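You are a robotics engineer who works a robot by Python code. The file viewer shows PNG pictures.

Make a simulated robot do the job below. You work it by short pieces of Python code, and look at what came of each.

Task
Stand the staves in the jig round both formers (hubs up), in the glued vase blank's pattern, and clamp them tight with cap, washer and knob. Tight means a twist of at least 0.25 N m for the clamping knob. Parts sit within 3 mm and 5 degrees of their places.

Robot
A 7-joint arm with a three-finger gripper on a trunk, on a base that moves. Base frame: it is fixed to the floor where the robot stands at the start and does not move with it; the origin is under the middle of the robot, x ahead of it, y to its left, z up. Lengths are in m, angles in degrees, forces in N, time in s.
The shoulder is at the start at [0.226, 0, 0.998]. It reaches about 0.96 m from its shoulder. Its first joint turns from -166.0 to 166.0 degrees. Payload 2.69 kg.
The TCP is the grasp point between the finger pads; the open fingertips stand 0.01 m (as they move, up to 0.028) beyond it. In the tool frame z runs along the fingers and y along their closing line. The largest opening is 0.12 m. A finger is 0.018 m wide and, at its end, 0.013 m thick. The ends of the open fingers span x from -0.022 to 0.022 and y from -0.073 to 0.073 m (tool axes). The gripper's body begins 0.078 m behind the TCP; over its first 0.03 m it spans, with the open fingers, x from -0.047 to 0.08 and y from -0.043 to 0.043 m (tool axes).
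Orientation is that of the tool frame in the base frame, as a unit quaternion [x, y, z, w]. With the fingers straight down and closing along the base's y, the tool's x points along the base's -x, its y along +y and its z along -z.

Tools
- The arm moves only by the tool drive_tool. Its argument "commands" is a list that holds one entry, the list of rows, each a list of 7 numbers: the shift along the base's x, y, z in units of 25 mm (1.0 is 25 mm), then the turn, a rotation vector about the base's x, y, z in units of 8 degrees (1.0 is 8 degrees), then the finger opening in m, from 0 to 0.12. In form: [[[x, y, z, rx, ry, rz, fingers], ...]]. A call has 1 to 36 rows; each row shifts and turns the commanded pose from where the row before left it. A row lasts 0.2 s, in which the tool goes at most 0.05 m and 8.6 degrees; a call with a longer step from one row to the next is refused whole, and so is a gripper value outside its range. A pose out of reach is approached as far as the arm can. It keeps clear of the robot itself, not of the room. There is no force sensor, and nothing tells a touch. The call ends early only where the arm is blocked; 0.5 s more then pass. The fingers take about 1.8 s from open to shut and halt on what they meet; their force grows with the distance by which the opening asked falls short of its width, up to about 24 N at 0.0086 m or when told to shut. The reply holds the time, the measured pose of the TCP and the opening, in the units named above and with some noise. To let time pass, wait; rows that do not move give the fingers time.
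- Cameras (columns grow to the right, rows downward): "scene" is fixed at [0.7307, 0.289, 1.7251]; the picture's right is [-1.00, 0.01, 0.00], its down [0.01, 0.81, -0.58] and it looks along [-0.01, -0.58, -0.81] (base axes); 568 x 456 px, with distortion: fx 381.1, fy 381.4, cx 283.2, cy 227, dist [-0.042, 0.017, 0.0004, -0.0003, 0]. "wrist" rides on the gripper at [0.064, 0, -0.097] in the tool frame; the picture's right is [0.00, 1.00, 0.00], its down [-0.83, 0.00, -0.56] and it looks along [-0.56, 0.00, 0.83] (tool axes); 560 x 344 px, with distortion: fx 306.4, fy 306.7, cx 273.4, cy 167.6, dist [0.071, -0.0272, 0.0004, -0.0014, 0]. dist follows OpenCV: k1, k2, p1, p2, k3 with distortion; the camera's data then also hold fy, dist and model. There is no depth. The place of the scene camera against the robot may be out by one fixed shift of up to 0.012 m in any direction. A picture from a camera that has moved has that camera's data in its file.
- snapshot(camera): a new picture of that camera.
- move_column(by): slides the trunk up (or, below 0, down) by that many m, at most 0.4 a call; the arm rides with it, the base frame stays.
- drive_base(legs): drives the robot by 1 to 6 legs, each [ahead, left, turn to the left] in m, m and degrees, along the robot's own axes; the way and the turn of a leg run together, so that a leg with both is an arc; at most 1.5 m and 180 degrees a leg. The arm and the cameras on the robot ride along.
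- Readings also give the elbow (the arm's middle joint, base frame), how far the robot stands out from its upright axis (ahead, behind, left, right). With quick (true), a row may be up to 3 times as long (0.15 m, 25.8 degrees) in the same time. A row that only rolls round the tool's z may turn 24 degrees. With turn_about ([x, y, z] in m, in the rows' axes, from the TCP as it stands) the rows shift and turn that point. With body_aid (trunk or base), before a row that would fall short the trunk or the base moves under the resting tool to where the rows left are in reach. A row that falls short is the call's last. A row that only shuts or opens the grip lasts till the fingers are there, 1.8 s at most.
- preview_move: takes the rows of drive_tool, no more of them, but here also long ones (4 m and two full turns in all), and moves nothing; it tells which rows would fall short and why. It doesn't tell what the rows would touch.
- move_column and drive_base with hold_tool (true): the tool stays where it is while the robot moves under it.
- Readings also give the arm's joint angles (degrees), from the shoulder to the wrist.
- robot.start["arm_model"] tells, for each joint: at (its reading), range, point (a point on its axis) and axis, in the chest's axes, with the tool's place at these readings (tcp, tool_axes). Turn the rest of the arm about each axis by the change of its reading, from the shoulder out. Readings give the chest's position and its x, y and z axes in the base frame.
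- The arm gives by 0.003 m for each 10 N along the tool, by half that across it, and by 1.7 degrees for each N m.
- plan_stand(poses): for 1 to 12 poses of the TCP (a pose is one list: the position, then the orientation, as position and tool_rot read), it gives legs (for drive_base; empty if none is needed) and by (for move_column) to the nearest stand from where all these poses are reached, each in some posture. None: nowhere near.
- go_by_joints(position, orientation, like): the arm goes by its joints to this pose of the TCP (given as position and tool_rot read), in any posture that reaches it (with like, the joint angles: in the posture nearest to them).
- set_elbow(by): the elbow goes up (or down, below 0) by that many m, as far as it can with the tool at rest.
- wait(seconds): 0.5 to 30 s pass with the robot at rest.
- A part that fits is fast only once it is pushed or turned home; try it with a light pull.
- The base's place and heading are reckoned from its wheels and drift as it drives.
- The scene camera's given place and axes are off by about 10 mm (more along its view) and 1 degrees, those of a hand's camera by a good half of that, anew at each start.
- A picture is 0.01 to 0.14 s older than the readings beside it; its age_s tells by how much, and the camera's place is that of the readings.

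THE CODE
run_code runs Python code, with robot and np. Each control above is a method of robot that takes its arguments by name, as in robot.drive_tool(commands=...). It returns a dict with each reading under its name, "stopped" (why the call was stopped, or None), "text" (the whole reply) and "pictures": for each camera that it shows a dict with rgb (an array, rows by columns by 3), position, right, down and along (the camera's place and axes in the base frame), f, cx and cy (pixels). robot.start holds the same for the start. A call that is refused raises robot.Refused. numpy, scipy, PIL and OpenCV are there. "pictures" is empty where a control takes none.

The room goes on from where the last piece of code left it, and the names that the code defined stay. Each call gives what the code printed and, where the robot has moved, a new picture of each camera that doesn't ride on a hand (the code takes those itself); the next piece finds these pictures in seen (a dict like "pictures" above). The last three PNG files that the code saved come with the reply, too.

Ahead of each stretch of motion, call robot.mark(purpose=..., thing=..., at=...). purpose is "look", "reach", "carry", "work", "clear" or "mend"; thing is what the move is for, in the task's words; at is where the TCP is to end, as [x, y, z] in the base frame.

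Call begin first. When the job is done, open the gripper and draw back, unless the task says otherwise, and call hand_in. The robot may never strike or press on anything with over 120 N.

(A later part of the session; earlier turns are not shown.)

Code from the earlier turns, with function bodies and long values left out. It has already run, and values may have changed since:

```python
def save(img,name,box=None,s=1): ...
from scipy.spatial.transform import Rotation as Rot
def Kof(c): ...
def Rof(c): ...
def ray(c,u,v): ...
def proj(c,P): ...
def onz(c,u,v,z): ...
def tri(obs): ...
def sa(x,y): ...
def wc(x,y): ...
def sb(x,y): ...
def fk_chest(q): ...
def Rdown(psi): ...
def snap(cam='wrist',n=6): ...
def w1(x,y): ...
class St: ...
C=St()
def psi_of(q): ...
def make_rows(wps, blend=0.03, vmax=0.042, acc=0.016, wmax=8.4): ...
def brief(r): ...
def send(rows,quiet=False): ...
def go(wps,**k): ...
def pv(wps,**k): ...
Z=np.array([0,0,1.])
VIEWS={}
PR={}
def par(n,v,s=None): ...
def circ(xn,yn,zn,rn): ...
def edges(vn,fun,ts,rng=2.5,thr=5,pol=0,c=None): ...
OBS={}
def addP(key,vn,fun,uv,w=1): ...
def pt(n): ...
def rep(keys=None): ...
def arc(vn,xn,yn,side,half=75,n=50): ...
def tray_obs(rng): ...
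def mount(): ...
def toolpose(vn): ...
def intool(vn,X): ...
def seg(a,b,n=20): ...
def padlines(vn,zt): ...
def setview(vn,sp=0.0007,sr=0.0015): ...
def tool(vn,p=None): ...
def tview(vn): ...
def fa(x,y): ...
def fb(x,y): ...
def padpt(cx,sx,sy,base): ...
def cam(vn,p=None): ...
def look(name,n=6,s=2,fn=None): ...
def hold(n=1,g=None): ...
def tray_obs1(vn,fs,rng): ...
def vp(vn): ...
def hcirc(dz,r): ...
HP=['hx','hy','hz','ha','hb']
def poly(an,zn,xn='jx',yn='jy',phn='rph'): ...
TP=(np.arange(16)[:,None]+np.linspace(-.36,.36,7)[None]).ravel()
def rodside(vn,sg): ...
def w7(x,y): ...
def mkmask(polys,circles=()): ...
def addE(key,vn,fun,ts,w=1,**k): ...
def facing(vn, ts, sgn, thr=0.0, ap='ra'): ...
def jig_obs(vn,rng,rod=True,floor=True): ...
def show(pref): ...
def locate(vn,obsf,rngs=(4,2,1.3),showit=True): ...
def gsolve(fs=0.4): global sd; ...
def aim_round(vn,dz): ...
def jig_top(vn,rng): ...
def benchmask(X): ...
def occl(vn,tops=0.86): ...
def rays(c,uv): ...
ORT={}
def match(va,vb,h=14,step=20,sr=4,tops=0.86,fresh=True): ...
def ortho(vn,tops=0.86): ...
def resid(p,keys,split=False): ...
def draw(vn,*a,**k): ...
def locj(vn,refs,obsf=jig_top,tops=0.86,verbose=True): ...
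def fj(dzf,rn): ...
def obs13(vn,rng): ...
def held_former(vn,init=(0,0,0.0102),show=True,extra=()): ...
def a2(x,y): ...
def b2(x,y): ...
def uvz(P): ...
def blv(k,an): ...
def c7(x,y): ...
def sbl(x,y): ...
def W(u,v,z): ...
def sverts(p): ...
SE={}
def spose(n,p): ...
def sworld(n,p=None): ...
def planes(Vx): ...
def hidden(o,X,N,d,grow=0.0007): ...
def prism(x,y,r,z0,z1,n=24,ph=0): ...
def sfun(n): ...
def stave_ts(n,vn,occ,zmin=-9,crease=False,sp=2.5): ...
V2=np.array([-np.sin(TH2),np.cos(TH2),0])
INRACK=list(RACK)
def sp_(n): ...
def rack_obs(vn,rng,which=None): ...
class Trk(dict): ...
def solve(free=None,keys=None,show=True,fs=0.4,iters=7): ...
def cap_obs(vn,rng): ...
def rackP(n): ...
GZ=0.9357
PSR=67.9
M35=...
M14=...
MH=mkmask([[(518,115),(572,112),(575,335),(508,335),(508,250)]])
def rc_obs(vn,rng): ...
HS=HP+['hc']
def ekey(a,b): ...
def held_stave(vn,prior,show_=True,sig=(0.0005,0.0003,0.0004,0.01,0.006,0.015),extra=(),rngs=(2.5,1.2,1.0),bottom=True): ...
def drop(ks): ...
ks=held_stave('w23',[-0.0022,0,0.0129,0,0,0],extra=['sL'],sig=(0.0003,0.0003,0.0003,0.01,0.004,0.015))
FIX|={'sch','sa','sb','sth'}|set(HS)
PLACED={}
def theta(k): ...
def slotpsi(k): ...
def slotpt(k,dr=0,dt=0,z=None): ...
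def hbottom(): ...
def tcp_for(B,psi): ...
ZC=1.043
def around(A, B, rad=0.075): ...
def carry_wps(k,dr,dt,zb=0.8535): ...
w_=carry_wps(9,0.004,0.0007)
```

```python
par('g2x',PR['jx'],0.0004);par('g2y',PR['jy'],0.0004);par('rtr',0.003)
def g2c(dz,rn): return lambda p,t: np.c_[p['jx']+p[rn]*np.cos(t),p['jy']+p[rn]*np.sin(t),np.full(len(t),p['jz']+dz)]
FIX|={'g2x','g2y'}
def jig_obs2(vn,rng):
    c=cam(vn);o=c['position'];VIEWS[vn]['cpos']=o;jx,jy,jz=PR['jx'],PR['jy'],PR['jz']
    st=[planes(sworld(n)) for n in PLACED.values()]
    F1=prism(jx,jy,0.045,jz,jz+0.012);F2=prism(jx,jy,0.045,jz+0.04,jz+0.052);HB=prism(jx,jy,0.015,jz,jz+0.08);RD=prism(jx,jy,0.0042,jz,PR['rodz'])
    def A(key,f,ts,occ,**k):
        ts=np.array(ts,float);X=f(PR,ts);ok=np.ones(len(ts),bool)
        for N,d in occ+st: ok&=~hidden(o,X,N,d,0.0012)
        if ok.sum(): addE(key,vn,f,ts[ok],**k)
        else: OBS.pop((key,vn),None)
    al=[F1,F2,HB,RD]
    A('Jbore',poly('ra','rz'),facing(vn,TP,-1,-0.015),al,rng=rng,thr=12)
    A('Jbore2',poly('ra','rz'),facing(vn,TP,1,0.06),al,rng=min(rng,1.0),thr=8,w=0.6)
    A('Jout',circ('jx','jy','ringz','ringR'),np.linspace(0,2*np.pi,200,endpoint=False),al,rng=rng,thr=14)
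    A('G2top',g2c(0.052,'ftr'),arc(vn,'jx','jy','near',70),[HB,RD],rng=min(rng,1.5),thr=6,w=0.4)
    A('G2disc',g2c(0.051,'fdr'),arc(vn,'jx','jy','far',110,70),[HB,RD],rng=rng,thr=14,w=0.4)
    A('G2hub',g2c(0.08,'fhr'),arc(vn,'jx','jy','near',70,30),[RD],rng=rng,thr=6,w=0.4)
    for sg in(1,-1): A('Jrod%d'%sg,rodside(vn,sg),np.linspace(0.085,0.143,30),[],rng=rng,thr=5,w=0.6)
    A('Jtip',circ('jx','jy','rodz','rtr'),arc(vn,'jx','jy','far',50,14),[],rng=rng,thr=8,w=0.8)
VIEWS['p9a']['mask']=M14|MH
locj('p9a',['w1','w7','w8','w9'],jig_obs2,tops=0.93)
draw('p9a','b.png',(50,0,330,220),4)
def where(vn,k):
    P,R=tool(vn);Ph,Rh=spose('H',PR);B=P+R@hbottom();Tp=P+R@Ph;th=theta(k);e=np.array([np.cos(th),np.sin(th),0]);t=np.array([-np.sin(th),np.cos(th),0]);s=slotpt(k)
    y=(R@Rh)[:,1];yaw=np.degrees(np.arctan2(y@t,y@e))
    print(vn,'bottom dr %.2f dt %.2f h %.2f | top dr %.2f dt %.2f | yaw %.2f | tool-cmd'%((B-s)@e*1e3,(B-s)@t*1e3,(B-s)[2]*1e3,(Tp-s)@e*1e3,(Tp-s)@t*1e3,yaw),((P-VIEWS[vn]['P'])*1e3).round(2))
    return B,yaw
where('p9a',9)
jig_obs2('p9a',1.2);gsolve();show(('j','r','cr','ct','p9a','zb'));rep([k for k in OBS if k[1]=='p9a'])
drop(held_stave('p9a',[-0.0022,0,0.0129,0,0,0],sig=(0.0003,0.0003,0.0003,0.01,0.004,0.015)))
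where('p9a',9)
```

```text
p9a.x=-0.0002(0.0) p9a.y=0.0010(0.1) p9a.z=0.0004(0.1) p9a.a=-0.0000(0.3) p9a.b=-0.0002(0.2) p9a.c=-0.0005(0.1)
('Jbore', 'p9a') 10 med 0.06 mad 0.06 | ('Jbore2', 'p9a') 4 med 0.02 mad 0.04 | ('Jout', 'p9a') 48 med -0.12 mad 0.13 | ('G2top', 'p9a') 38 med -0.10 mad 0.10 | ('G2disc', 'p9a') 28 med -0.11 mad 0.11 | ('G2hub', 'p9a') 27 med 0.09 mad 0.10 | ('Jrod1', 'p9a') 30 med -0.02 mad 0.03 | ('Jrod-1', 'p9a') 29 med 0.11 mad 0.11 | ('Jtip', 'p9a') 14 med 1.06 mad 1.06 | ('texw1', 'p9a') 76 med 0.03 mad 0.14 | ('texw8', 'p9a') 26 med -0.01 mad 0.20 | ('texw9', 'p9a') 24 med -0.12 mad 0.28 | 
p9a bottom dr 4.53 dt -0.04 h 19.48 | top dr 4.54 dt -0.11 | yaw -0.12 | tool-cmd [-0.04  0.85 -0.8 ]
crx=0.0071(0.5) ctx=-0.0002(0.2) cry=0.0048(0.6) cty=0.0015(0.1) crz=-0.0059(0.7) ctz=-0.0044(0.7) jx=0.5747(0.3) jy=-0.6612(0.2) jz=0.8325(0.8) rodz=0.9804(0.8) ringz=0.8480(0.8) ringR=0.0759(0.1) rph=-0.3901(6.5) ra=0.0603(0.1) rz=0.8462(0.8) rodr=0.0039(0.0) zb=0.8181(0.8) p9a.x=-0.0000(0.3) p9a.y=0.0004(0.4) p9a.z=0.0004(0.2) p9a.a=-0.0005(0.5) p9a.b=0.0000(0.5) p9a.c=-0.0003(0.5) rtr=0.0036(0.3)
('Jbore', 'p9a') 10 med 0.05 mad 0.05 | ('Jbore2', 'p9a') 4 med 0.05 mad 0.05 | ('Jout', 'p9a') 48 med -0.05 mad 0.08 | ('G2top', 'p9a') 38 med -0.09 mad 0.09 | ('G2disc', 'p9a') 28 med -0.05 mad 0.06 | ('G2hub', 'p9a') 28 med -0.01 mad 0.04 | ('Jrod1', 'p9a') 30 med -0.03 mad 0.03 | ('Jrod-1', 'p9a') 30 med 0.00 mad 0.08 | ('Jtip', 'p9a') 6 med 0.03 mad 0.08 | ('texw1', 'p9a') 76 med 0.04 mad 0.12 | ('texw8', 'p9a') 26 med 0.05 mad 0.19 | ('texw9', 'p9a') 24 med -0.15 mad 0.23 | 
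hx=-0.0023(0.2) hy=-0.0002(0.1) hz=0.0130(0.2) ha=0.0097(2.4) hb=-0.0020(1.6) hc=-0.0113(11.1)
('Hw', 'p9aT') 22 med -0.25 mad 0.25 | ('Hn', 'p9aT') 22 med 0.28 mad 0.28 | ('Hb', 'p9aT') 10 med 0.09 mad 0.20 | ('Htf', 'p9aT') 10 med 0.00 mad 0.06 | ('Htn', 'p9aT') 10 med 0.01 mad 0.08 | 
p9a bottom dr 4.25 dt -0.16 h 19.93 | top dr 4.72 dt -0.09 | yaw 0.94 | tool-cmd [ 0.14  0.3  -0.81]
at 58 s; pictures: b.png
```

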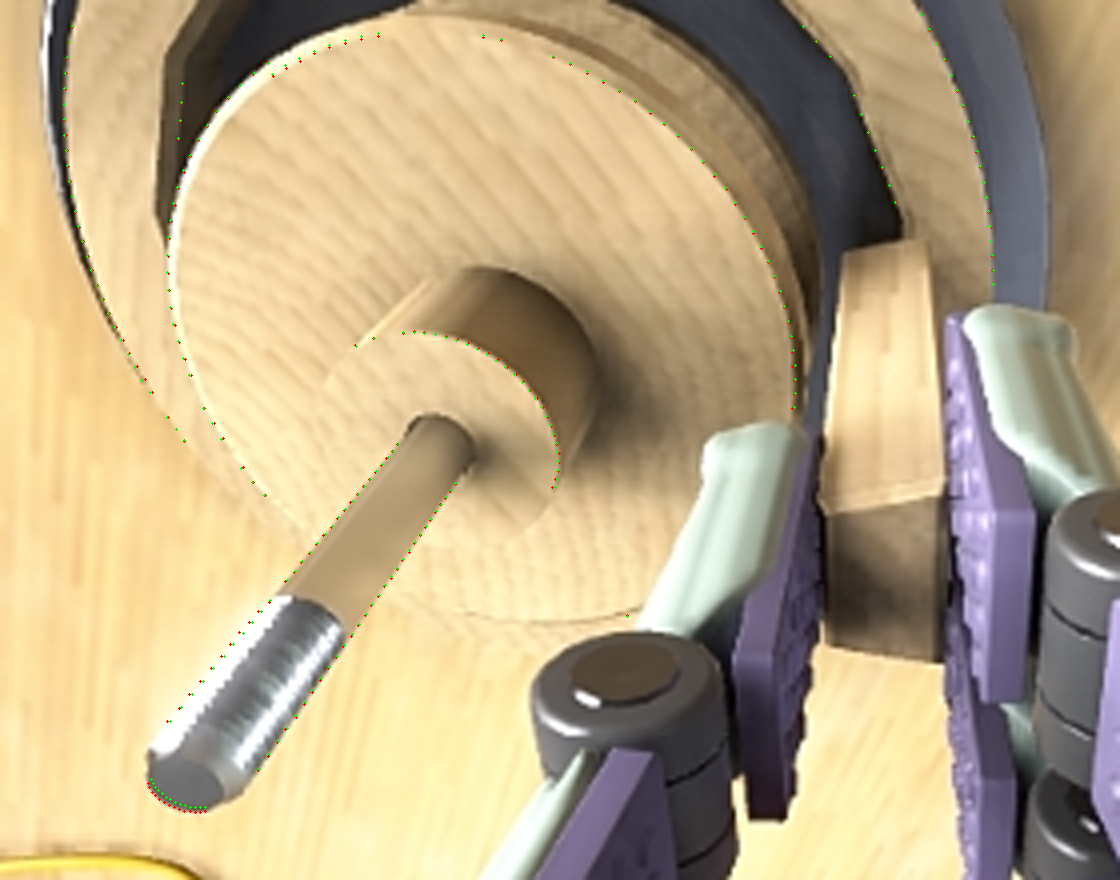

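```python
HSIG=(0.0003,0.0003,0.0003,0.006,0.004,0.003)
drop(held_stave('p9a',[-0.0022,0,0.0129,0,0,0],sig=HSIG,show_=False))
def seat(vn,k,dt,dr=0.0):
    B,yaw=where(vn,k);d=slotpt(k,dr,dt)-B;psi=C.psi-yaw*0.7
    P0=C.P.copy();P1=P0+[d[0],d[1],min(-0.001,d[2]+0.0172)];P2=P0+d+[0,0,-0.0002]
    return go([(P1,psi,None,0.004),(P2,psi,None,0.006)],blend=0)
robot.mark(purpose='carry',thing='stave 1 (light)',at=tcp_for(slotpt(9),C.psi).tolist())
seat('p9a',9,0.0007)
c=look('p9b',fn='a.png');c['mask']=M14|MH
locj('p9b',['p9a','w1','w8'],jig_obs2,tops=0.93,verbose=False)
where('p9b',9)
drop(held_stave('p9b',[PR[k] for k in HS],sig=HSIG,bottom=True))
where('p9b',9)
```

```text
p9a bottom dr 4.20 dt -0.16 h 19.90 | top dr 4.60 dt -0.09 | yaw 0.33 | tool-cmd [ 0.14  0.3  -0.81]
5 rows t 59.9 P [0.521, -0.6649, 0.9416] psi 90.5 w 0.0140 q [11.4, 112.5, 86.2, 89.1, 67.4, 93.7, -33.6] chest z 0.9975 stopped None err mm [-0.1 -0.2  0.4]
p9b bottom dr 0.06 dt 0.89 h -0.02 | top dr 0.50 dt 1.02 | yaw 0.37 | tool-cmd [ 0.04  0.04 -0.64]
hx=-0.0024(0.1) hy=-0.0004(0.1) hz=0.0132(0.2) ha=0.0094(2.3) hb=-0.0017(1.5) hc=-0.0011(2.9)
('Hw', 'p9bT') 22 med -0.24 mad 0.26 | ('Hn', 'p9bT') 21 med 0.13 mad 0.25 | ('Hb', 'p9bT') 10 med 0.02 mad 0.10 | ('Htf', 'p9bT') 8 med -0.00 mad 0.12 | ('Htn', 'p9bT') 10 med -0.00 mad 0.04 | 
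p9b bottom dr -0.04 dt 0.86 h -0.10 | top dr 0.43 dt 0.96 | yaw 0.39 | tool-cmd [ 0.04  0.04 -0.64]
at 60 s; pictures: scene, a.png
```

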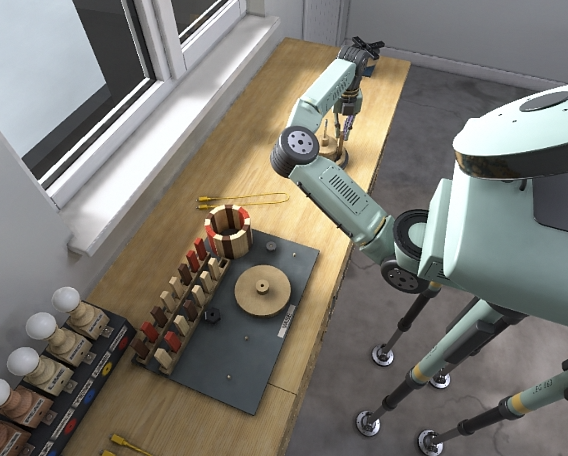

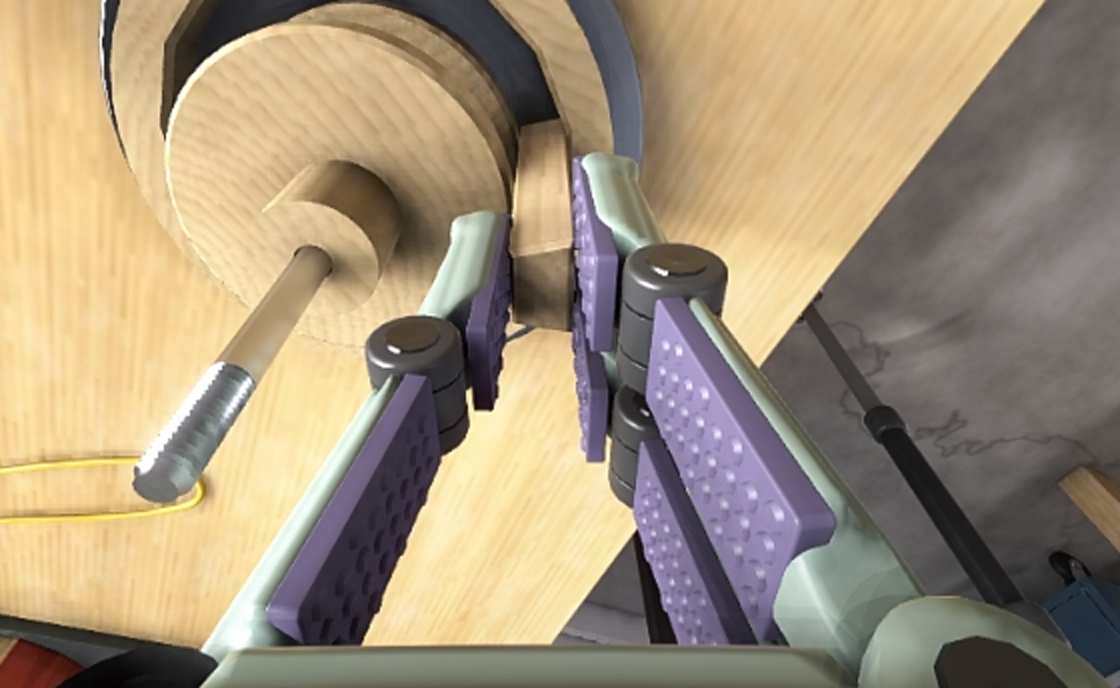

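```python
M26=mkmask([[(420,210),(484,208),(488,288),(456,412),(428,412),(402,452),(342,650),(186,650),(326,388),(318,328),(382,310)],[(602,150),(672,152),(704,240),(776,255),(776,300),(940,595),(1120,640),(1120,688),(0,688),(0,650),(698,650),(644,485),(620,462),(596,330)]])
def regplaced(k,vn):
    n='S%d'%k;P,R=tool(vn);B=P+R@hbottom()
    par(n+'.x',B[0],0.0015);par(n+'.y',B[1],0.0015);par(n+'.z',PR['jz']+0.095,0.0002);par(n+'.c',theta(k)-np.pi/2,0.02);par(n+'.a',0,0.004);par(n+'.b',0,0.004)
    PLACED[k]=n;FIX.update(n+'.'+q for q in 'xyzabc')
def placed_obs(vn,rng,ks):
    jx,jy,jz=PR['jx'],PR['jy'],PR['jz']
    base=[prism(jx,jy,0.0445,jz,jz+0.012),prism(jx,jy,0.0445,jz+0.04,jz+0.052),prism(jx,jy,0.015,jz,jz+0.08),prism(jx,jy,0.0042,jz,PR['rodz'])]
    pl={k:planes(sworld(n)) for k,n in PLACED.items()};out=[]
    for k in ks:
        n=PLACED[k];ts=stave_ts(n,vn,base+[pl[m] for m in pl if m!=k],zmin=0.852)
        if len(ts):
            ts=np.r_[ts,ekey(0,1)+np.linspace(.12,.88,8)] if False else ts
            addE(n,vn,sfun(n),ts,rng=rng,thr=5,w=0.8);out.append((n,vn))
    return out
def srep(k):
    n=PLACED[k];P,R=spose(n,PR);B=P+R@[0,0,0.095];th=theta(k);e=np.array([np.cos(th),np.sin(th),0]);t=np.array([-np.sin(th),np.cos(th),0]);s=slotpt(k)
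    return 'S%d top dr %.2f dt %.2f, foot dr %.2f dt %.2f, yaw %.1f, dz %.2f'%(k,(P-s)@e*1e3,(P-s)@t*1e3,(B-s)@e*1e3,(B-s)@t*1e3,(np.degrees(PR[n+'.c']-th)+90+180)%360-180,(P[2]-PR['jz']-0.095)*1e3)
def check_placed(vn,ks,fn=None):
    for rng in(2.5,1.3):
        o=placed_obs(vn,rng,ks);solve([PLACED[k]+'.'+q for k in ks for q in 'xycab'],o,show=False,fs=rng/3)
    if fn: draw(vn,fn,(150,20,350,270),4)
    r=resid(PR,o,True)
    for k,x in zip(ks,r): print(srep(k),'n',len(x),'mad %.2f'%(np.median(np.abs(x)) if len(x) else -1))
    drop(o)
def release(k,nm,fn=None):
    robot.mark(purpose='clear',thing=nm,at=[C.P[0],C.P[1],1.02])
    send(hold(1,0.026))
    v='p%dc'%k;c=look(v);c['mask']=M26;b='p%db'%k
    regplaced(k,b)
    P,R=tool(b);c['Pt']=P;c['Rt']=R
    locj(v,[b],jig_obs2,tops=0.93,verbose=False)
    check_placed(v,[k]+([(k-1)%16] if (k-1)%16 in PLACED else []),fn)
    drop([q for q in OBS if q[1]==v]);FIX.update(vp(v))
release(9,'stave 1 (light)','b.png')
def to_rack(n,z,nm,g=0.03,off=np.zeros(3)):
    robot.mark(purpose='reach',thing=nm,at=(rackP(n)+GZ*Z).tolist())
    A=np.r_[C.P[:2],1.028];B=rackP(n)+off+Z*1.0
    return go([(A,None,None,0.02),(B,PSR,g),(rackP(n)+off+Z*z,PSR,g,0.014)],blend=0.012)
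to_rack('B0',0.965,'stave 2 (red)',0.026)
c=look('g10a',fn='a.png');c['mask']=M26
locate('g10a',rack_obs,(3,2,1.2),False)
def atrack(v,n):
    P,R=tool(v);h=R.T@(np.array([PR[n+'.x'],PR[n+'.y'],PR['sz']])-P);print(v,'tool-cmd',((P-VIEWS[v]['P'])*1e3).round(2),n,'in tool',(h*1e3).round(2),'rot',(Rot.from_matrix(R)*Rdown(VIEWS[v]['psi']).inv()).as_rotvec(degrees=True).round(2));return h
atrack('g10a','B0')
```

```text
1 rows t 60.4 P [0.521, -0.665, 0.9415] psi 90.5 w 0.0263 q [11.5, 112.5, 86.2, 89.0, 67.4, 93.8, -33.5] chest z 0.9974 stopped None err mm [-0.1 -0.3  0.3]
S9 top dr 0.18 dt 1.44, foot dr 0.15 dt 1.27, yaw 1.5, dz -0.00 n 77 mad 0.22
23 rows t 65.5 P [0.9376, -0.2548, 0.9654] psi 68.0 w 0.0263 q [-55.4, 105.5, 75.2, 90.0, 74.0, 104.3, 52.5] chest z 0.9974 stopped None err mm [-0.3  0.1  0.4]
g10a tool-cmd [-0.78  1.02  0.61] B0 in tool [ 0.86 -0.89 44.11] rot [ 0.03 -0.06 -0.08]
at 65 s; pictures: scene, b.png, a.png
```

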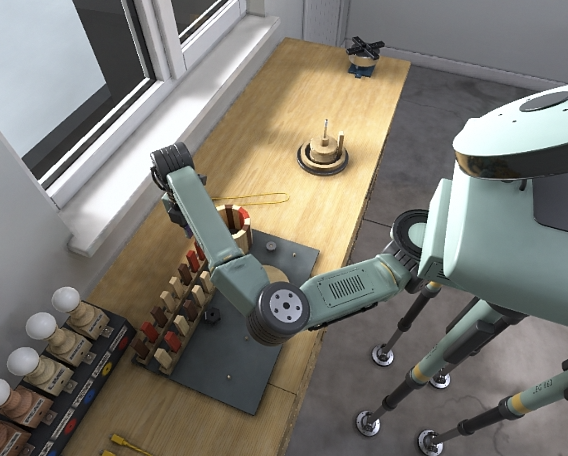

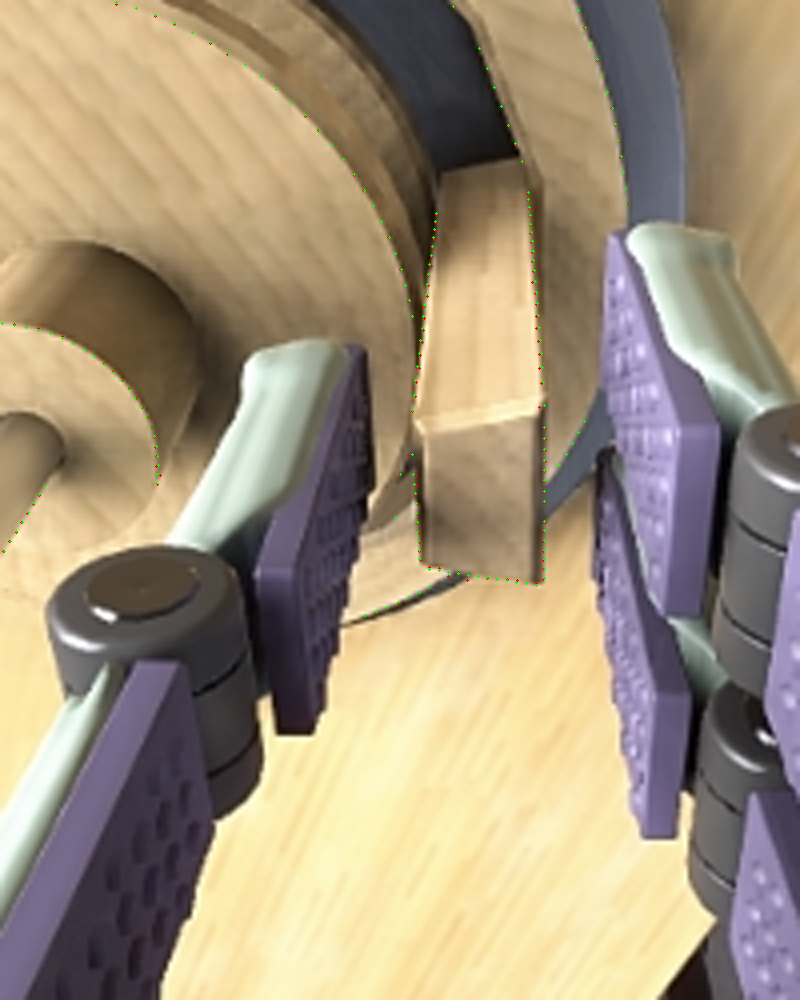

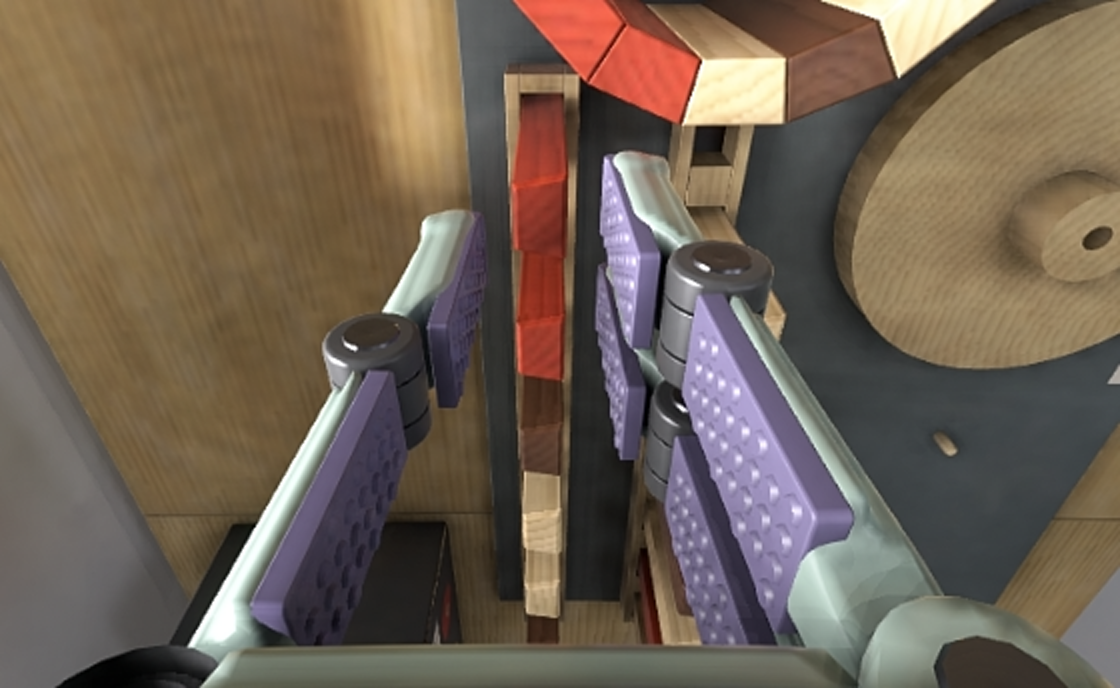

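```python
h=atrack('g10a','B0');P,R=tool('g10a')
Pg=P+R@(h-[-0.0004,0,0.0133])
cor=np.array([blv(k+.5,'blo')(PR) for k in range(1,6)]);q=(cor-Pg)@R;print((q*1e3).round(1))
xs=np.interp([0.013,0.02,0.026],q[:,1],q[:,0]);print('blank x at finger y',xs)
assert xs.min()>0.0235
def grasp(k,n,nm):
    v='g%db'%k;c=look(v);c['mask']=M26
    locate(v,rack_obs,(3,2,1.2),False);h=atrack(v,n);drop([q for q in OBS if q[1]==v]);FIX.update(vp(v))
    return h
def lift_carry(k,n,nm,h,dr=0.004,dt=0.002,zb=0.8535):
    robot.mark(purpose='carry',thing=nm,at=(slotpt(k)+[0,0,0.108]).tolist())
    send(hold(1,0.004));INRACK.remove(n)
    for kk,x in zip(HS,[h[0],-0.0002,h[2],0.005,0,0]): PR[kk]=x
    C.h=h
    go(carry_wps(k,dr,dt,zb),blend=0.012)
    v='p%da'%k;c=look(v);c['mask']=M14|MH
    refs=[q for q in ['p%da'%((k-1)%16),'p%da'%((k-2)%16)] if q in VIEWS]+['w1','w8']
    locj(v,refs,jig_obs2,tops=0.93,verbose=False)
    drop(held_stave(v,[h[0],-0.0002,h[2],0.003,0,0],sig=HSIG))
    where(v,k);return v
go([(C.P+(Pg-P),None,None,0.01)],blend=0)
h=grasp(10,'B0','stave 2 (red)')
drop([q for q in OBS if q[1]=='g10a']);FIX.update(vp('g10a'))
assert -0.003<h[0]<0.0012 and abs(h[1])<0.002
v=lift_carry(10,'B0','stave 2 (red)',h)
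draw(v,'a.png',(50,0,330,220),4)
```

```text
g10a tool-cmd [-0.78  1.02  0.61] B0 in tool [ 0.86 -0.89 44.11] rot [ 0.03 -0.06 -0.08]
[[48.1 -6.7 13.7]
 [31.5 10.  13.7]
 [22.4 31.7 13.7]
 [22.4 55.3 13.7]
 [31.4 77.1 13.7]]
blank x at finger y [0.0302 0.0273 0.0248]
4 rows t 66.7 P [0.9381, -0.2572, 0.9344] psi 68.0 w 0.0263 q [-55.6, 103.2, 77.3, 92.2, 76.1, 101.9, 51.6] chest z 0.9974 stopped None err mm [-0.2 -0.8  0.2]
g10b tool-cmd [-0.01 -0.75  0.25] B0 in tool [-1.75  1.36 12.95] rot [ 0.05 -0.   -0.06]
1 rows t 67.5 P [0.938, -0.2574, 0.9344] psi 68.0 w 0.0142 q [-55.6, 103.2, 77.3, 92.2, 76.1, 101.8, 51.5] chest z 0.9973 stopped None err mm [-0.3 -1.   0.2]
26 rows t 73.2 P [0.5235, -0.6851, 0.9609] psi 112.3 w 0.0142 q [15.2, 111.4, 84.1, 82.4, 69.4, 98.1, -53.6] chest z 0.9977 stopped None err mm [ 0.5  1.7 -0.5]
hx=-0.0021(0.2) hy=-0.0003(0.1) hz=0.0126(0.2) ha=-0.0080(2.4) hb=-0.0002(1.6) hc=0.0006(3.0)
('Hw', 'p10aT') 21 med 0.52 mad 0.69 | ('Hn', 'p10aT') 22 med -0.03 mad 0.14 | ('Hb', 'p10aT') 10 med 0.07 mad 0.13 | ('Htf', 'p10aT') 10 med 0.20 mad 0.20 | ('Htn', 'p10aT') 10 med 0.08 mad 0.08 | 
p10a bottom dr 5.76 dt -0.55 h 21.22 | top dr 4.78 dt -0.55 | yaw -0.35 | tool-cmd [-1.22  1.91 -0.16]
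at 73 s; pictures: scene, a.png
```

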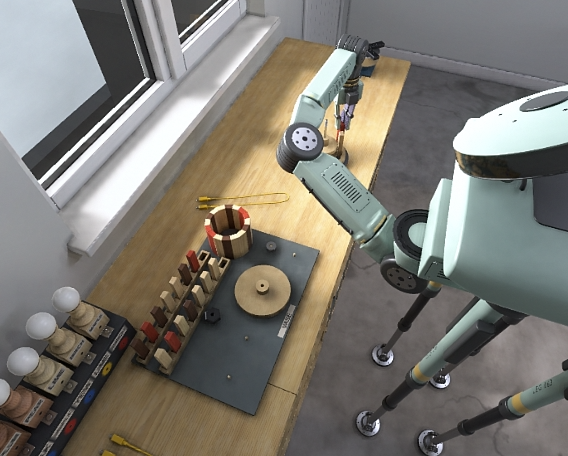

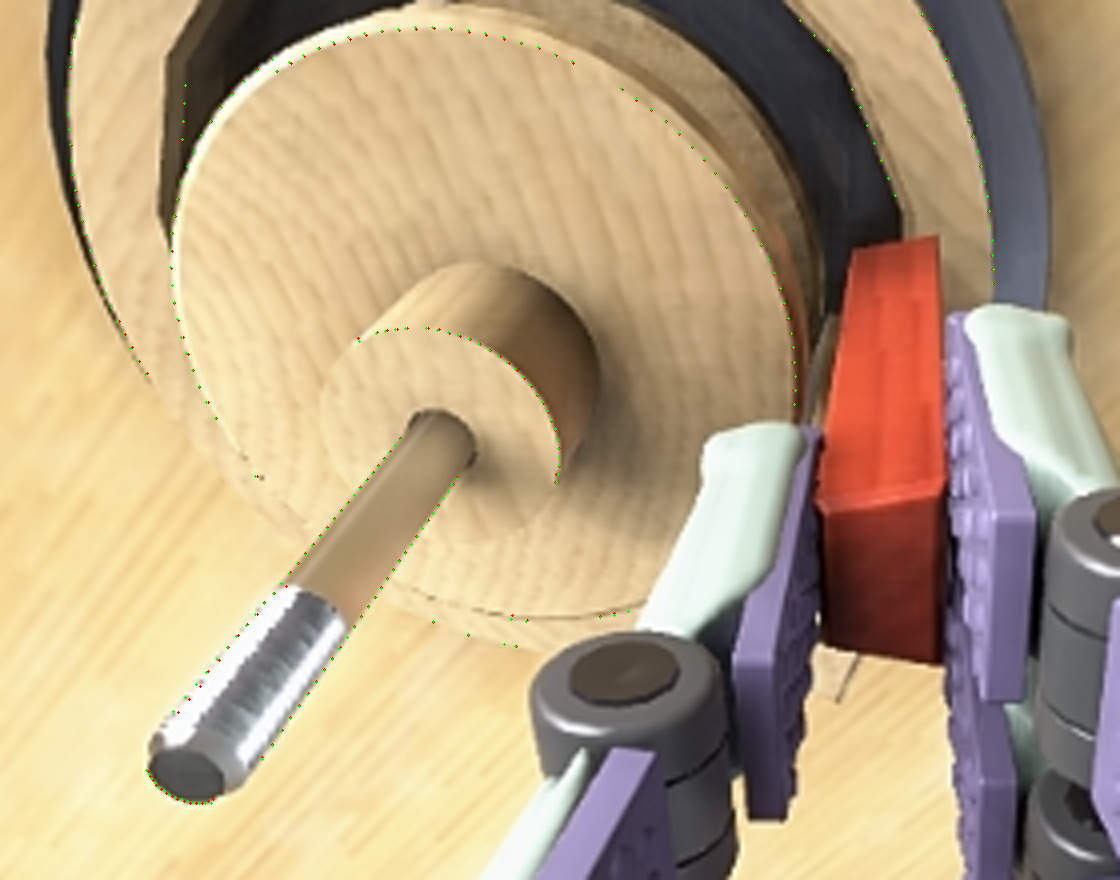

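```python
def seat(vn,k,dt,dr=0.0):
    B,yaw=where(vn,k);P,R=tool(vn);Tp=P+R@spose('H',PR)[0];M=B+0.25*(Tp-B);M[2]=B[2]
    d=slotpt(k,dr,dt)-M;psi=C.psi-yaw*0.7
    P0=C.P.copy();P1=P0+[d[0],d[1],min(-0.001,d[2]+0.0172)];P2=P0+d+[0,0,-0.0002]
    go([(P1,psi,None,0.004),(P2,psi,None,0.006)],blend=0)
    v='p%db'%k;c=look(v);c['mask']=M14|MH
    locj(v,[vn,'w1','w8'],jig_obs2,tops=0.93,verbose=False)
    drop(held_stave(v,[PR[q] for q in HS],sig=HSIG,show_=False))
    B,yaw=where(v,k);drop([q for q in OBS if q[1]==v]);FIX.update(vp(v))
    return B
B=seat('p10a',10,0.0007)
save(VIEWS['p10b']['rgb'],'a.png',(150,20,350,270),4)
```

```text
p10a bottom dr 5.76 dt -0.55 h 21.22 | top dr 4.78 dt -0.55 | yaw -0.35 | tool-cmd [-1.22  1.91 -0.16]
5 rows t 74.4 P [0.5286, -0.6851, 0.9391] psi 112.8 w 0.0142 q [14.4, 109.9, 85.4, 84.0, 70.6, 96.3, -54.2] chest z 0.9976 stopped None err mm [-0.   0.8 -0.9]
p10b bottom dr -0.02 dt 1.40 h -0.41 | top dr 0.04 dt 1.61 | yaw 0.13 | tool-cmd [-1.76  0.7  -0.24]
at 74 s; pictures: scene, a.png
```

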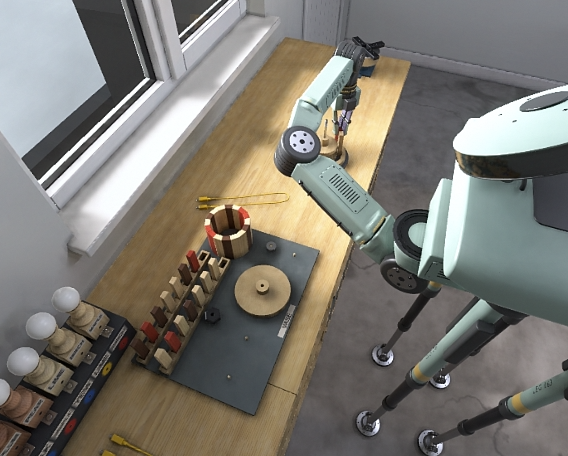

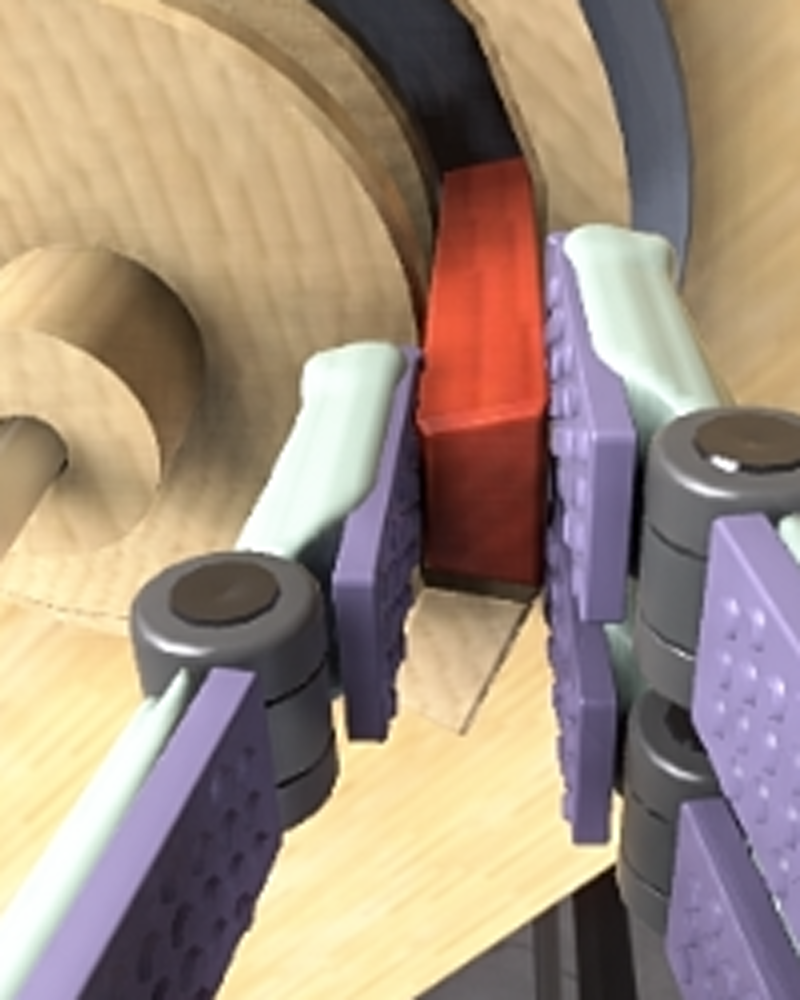

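```python
release(10,'stave 2 (red)','b.png')
def fetch(k,n,nm,off=0.0012,dr=0.006,dt=0.004,zb=0.8535,xlim=(-0.0032,0.0004)):
    to_rack(n,GZ,nm,0.026,off=-V2*off+np.array([0.0003,-0.0007,0]))
    h=grasp(k,n,nm)
    if not(xlim[0]<h[0]<xlim[1] and abs(h[1])<0.0016):
        P,R=tool('g%db'%k);d=R@np.array([h[0]+off,h[1],0])*0.75
        print('nudge',d);go([(C.P+d,None,None,0.003)],blend=0);h=grasp(k,n,nm)
    assert abs(h[0])<0.004 and abs(h[1])<0.0025 and 0.011<h[2]<0.016
    return lift_carry(k,n,nm,h,dr,dt,zb)
v=fetch(11,'B1','stave 3 (red)')
draw(v,'a.png',(50,0,330,220),4)
```

```text
1 rows t 75.2 P [0.5287, -0.6851, 0.9392] psi 112.8 w 0.0267 q [14.4, 109.9, 85.4, 84.0, 70.6, 96.3, -54.1] chest z 0.9977 stopped None err mm [ 0.1  0.8 -0.8]
S10 top dr -0.04 dt 0.97, foot dr -0.15 dt 0.96, yaw 1.4, dz -0.00 n 69 mad 0.19
S9 top dr -0.27 dt 2.24, foot dr -0.18 dt 2.27, yaw 0.3, dz -0.00 n 38 mad 0.06
26 rows t 80.9 P [0.9504, -0.2183, 0.935] psi 67.8 w 0.0267 q [-59.6, 103.8, 78.1, 91.2, 75.8, 101.4, 56.8] chest z 0.9978 stopped None err mm [-2.9  0.4 -0.7]
g11b tool-cmd [-2.84  0.83 -1.28] B1 in tool [-2.15 -2.5  12.92] rot [ 0.21  0.15 -0.16]
nudge [ 0.002 -0.    -0.   ]
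1 rows t 81.4 P [0.9536, -0.2175, 0.9357] psi 67.8 w 0.0267 q [-59.3, 103.8, 78.3, 90.4, 76.0, 101.4, 57.3] chest z 0.9978 stopped None err mm [-1.7  1.3  0. ]
g11b tool-cmd [-1.33  1.27 -1.56] B1 in tool [-0.46  0.59 12.64] rot [ 0.23  0.16 -0.17]
1 rows t 82.4 P [0.9535, -0.2175, 0.9357] psi 67.8 w 0.0137 q [-59.3, 103.8, 78.3, 90.4, 76.0, 101.4, 57.3] chest z 0.9978 stopped None err mm [-1.8  1.3  0. ]
27 rows t 88.4 P [0.5358, -0.7058, 0.96] psi 135.1 w 0.0137 q [17.6, 112.7, 87.9, 76.1, 68.1, 97.1, -71.6] chest z 0.9974 stopped None err mm [-0.1  0.8 -1.1]
hx=-0.0004(0.1) hy=-0.0003(0.1) hz=0.0124(0.2) ha=-0.0043(2.1) hb=0.0012(1.5) hc=0.0004(2.9)
('Hw', 'p11aT') 20 med 0.16 mad 0.29 | ('Hn', 'p11aT') 22 med -0.11 mad 0.12 | ('Hb', 'p11aT') 10 med 0.01 mad 0.06 | ('Htf', 'p11aT') 10 med 0.19 mad 0.25 | ('Htn', 'p11aT') 10 med 0.16 mad 0.16 | 
p11a bottom dr 7.22 dt 2.93 h 21.01 | top dr 6.40 dt 3.27 | yaw -0.21 | tool-cmd [-0.5   0.48 -0.22]
at 88 s; pictures: scene, b.png, a.png
```

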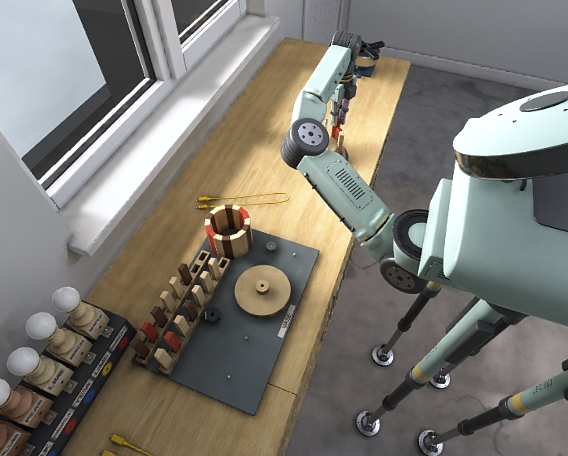

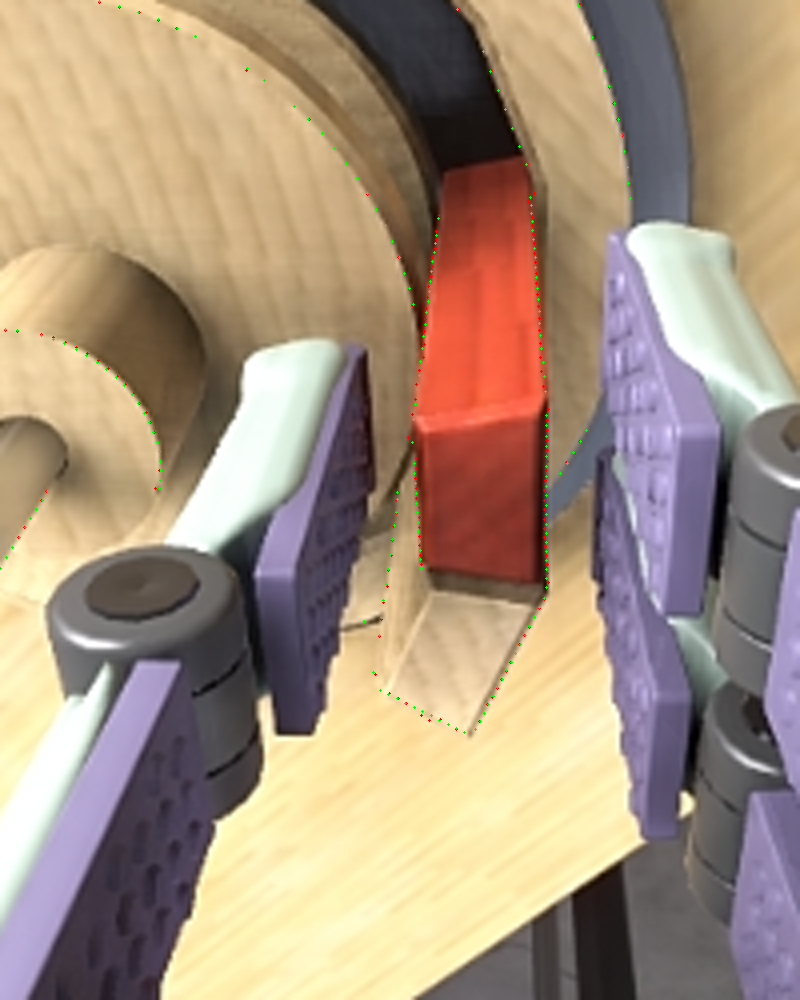

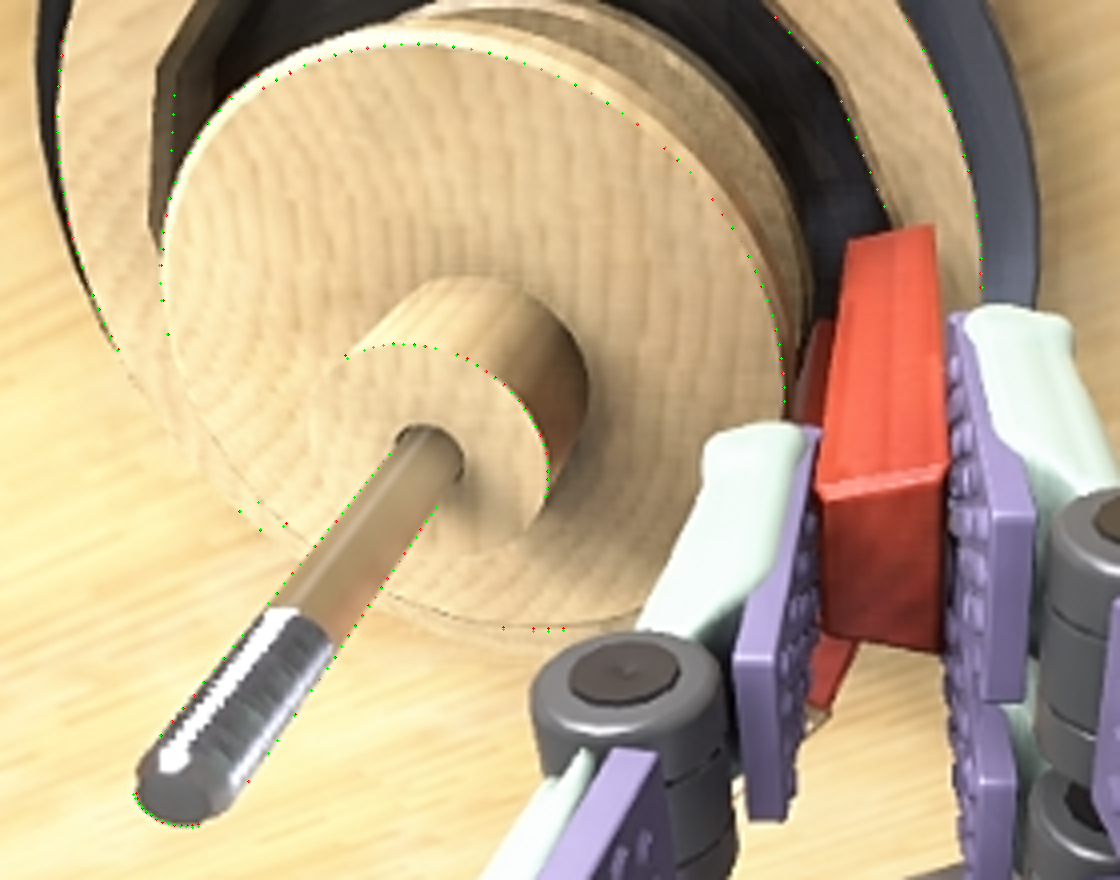

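```python
def seat(vn,k,dt,dr=0.0,carry=0.65):
    B,yaw=where(vn,k);P,R=tool(vn);Tp=P+R@spose('H',PR)[0];M=B+0.25*(Tp-B);M[2]=B[2]
    d=slotpt(k,dr,dt)-M;psi=C.psi-yaw*0.7;e=P-C.P;d[:2]+=(1-carry)*e[:2]
    P0=C.P.copy();P1=P0+[d[0],d[1],min(-0.001,d[2]+0.0172)];P2=P0+d+[0,0,-0.0001]
    go([(P1,psi,None,0.004),(P2,psi,None,0.006)],blend=0)
    return seatlook(vn,k)
def seatlook(vn,k):
    v='p%db'%k;c=look(v);c['mask']=M14|MH;ORT.pop(v,None)
    locj(v,[vn,'w1','w8'],jig_obs2,tops=0.93,verbose=False)
    drop(held_stave(v,[PR[q] for q in HS],sig=HSIG,show_=False))
    B,yaw=where(v,k);drop([q for q in OBS if q[1]==v]);FIX.update(vp(v))
    th=theta(k);e=np.array([np.cos(th),np.sin(th),0]);t=np.array([-np.sin(th),np.cos(th),0]);s=slotpt(k)
    return np.array([(B-s)@e,(B-s)@t,(B-s)[2]])*1e3
def to_rack(n,z,nm,g=0.03,off=np.zeros(3)):
    robot.mark(purpose='reach',thing=nm,at=(rackP(n)+GZ*Z).tolist())
    A=np.r_[C.P[:2],1.028];B=rackP(n)+off+Z*0.995
    return go([(A,None,None,0.02),(B,PSR,g),(rackP(n)+off+Z*(z+0.028),PSR,g,0.014),(rackP(n)+off+Z*z,PSR,g,0.007)],blend=0.012)
def fetch(k,n,nm,off=0.0012,dr=0.006,dt=0.004,zb=0.8535,xlim=(-0.0032,0.0005)):
    to_rack(n,GZ+0.0004,nm,0.026,off=-V2*off+np.array([0.0008,-0.0005,0]))
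    h=grasp(k,n,nm)
    if not(xlim[0]<h[0]<xlim[1] and abs(h[1])<0.0018):
        P,R=tool('g%db'%k);d=R@np.array([h[0]+off,h[1],0])*0.6
        print('nudge',d);go([(C.P+d,None,None,0.003)],blend=0);h=grasp(k,n,nm)
    assert abs(h[0])<0.004 and abs(h[1])<0.0025 and 0.011<h[2]<0.016
    return lift_carry(k,n,nm,h,dr,dt,zb)
s=seat('p11a',11,0.0006)
assert abs(s[0])<1 and abs(s[1]-0.6)<1.3 and abs(s[2])<1.2
release(11,'stave 3 (red)','b.png')
v=fetch(12,'F1','stave 4 (light)')
draw(v,'a.png',(50,0,330,220),4)
```

```text
p11a bottom dr 7.22 dt 2.93 h 21.01 | top dr 6.40 dt 3.27 | yaw -0.21 | tool-cmd [-0.5   0.48 -0.22]
6 rows t 90.0 P [0.5387, -0.6997, 0.9393] psi 135.1 w 0.0137 q [15.9, 111.4, 88.6, 79.4, 68.9, 95.1, -72.5] chest z 0.9974 stopped None err mm [-0.2  0.1 -0.7]
p11b bottom dr 0.23 dt 0.79 h -0.59 | top dr 0.12 dt 1.59 | yaw -0.19 | tool-cmd [-0.4  -0.69 -0.39]
1 rows t 90.8 P [0.5384, -0.7006, 0.9381] psi 135.4 w 0.0266 q [15.9, 111.5, 88.8, 79.6, 69.2, 94.9, -73.2] chest z 0.9974 stopped None err mm [-0.5 -0.8 -1.9]
S11 top dr 0.21 dt 0.69, foot dr 0.12 dt 0.69, yaw 0.3, dz -0.00 n 66 mad 0.19
S10 top dr -0.46 dt 2.77, foot dr -0.40 dt 2.79, yaw 0.2, dz -0.00 n 27 mad 0.08
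28 rows t 96.9 P [0.8959, -0.1952, 0.9332] psi 68.0 w 0.0266 q [-68.1, 103.9, 75.3, 103.6, 72.7, 100.7, 52.0] chest z 0.9974 stopped None err mm [-0.7  0.  -2.9]
g12b tool-cmd [-0.45 -0.53 -2.22] F1 in tool [-2.04  0.59 12.39] rot [0.12 0.18 0.08]
1 rows t 97.6 P [0.8961, -0.1953, 0.9332] psi 68.0 w 0.0140 q [-68.1, 103.9, 75.3, 103.6, 72.7, 100.7, 52.0] chest z 0.9974 stopped None err mm [-0.5 -0.1 -2.9]
27 rows t 103.5 P [0.5579, -0.7161, 0.9579] psi 157.5 w 0.0140 q [18.4, 114.7, 92.9, 71.8, 65.5, 95.2, -89.3] chest z 0.9980 stopped None err mm [ 0.2  2.5 -3. ]
hx=-0.0021(0.2) hy=-0.0002(0.1) hz=0.0121(0.2) ha=-0.0024(2.1) hb=0.0034(1.6) hc=0.0009(3.0)
('Hw', 'p12aT') 22 med 0.26 mad 0.26 | ('Hn', 'p12aT') 22 med -0.24 mad 0.24 | ('Hb', 'p12aT') 10 med 0.00 mad 0.12 | ('Htf', 'p12aT') 9 med 0.04 mad 0.54 | ('Htn', 'p12aT') 10 med -0.20 mad 0.23 | 
p12a bottom dr 5.65 dt 3.32 h 18.79 | top dr 5.51 dt 3.22 | yaw -0.15 | tool-cmd [-0.27  1.13 -2.5 ]
at 103 s; pictures: scene, b.png, a.png
```

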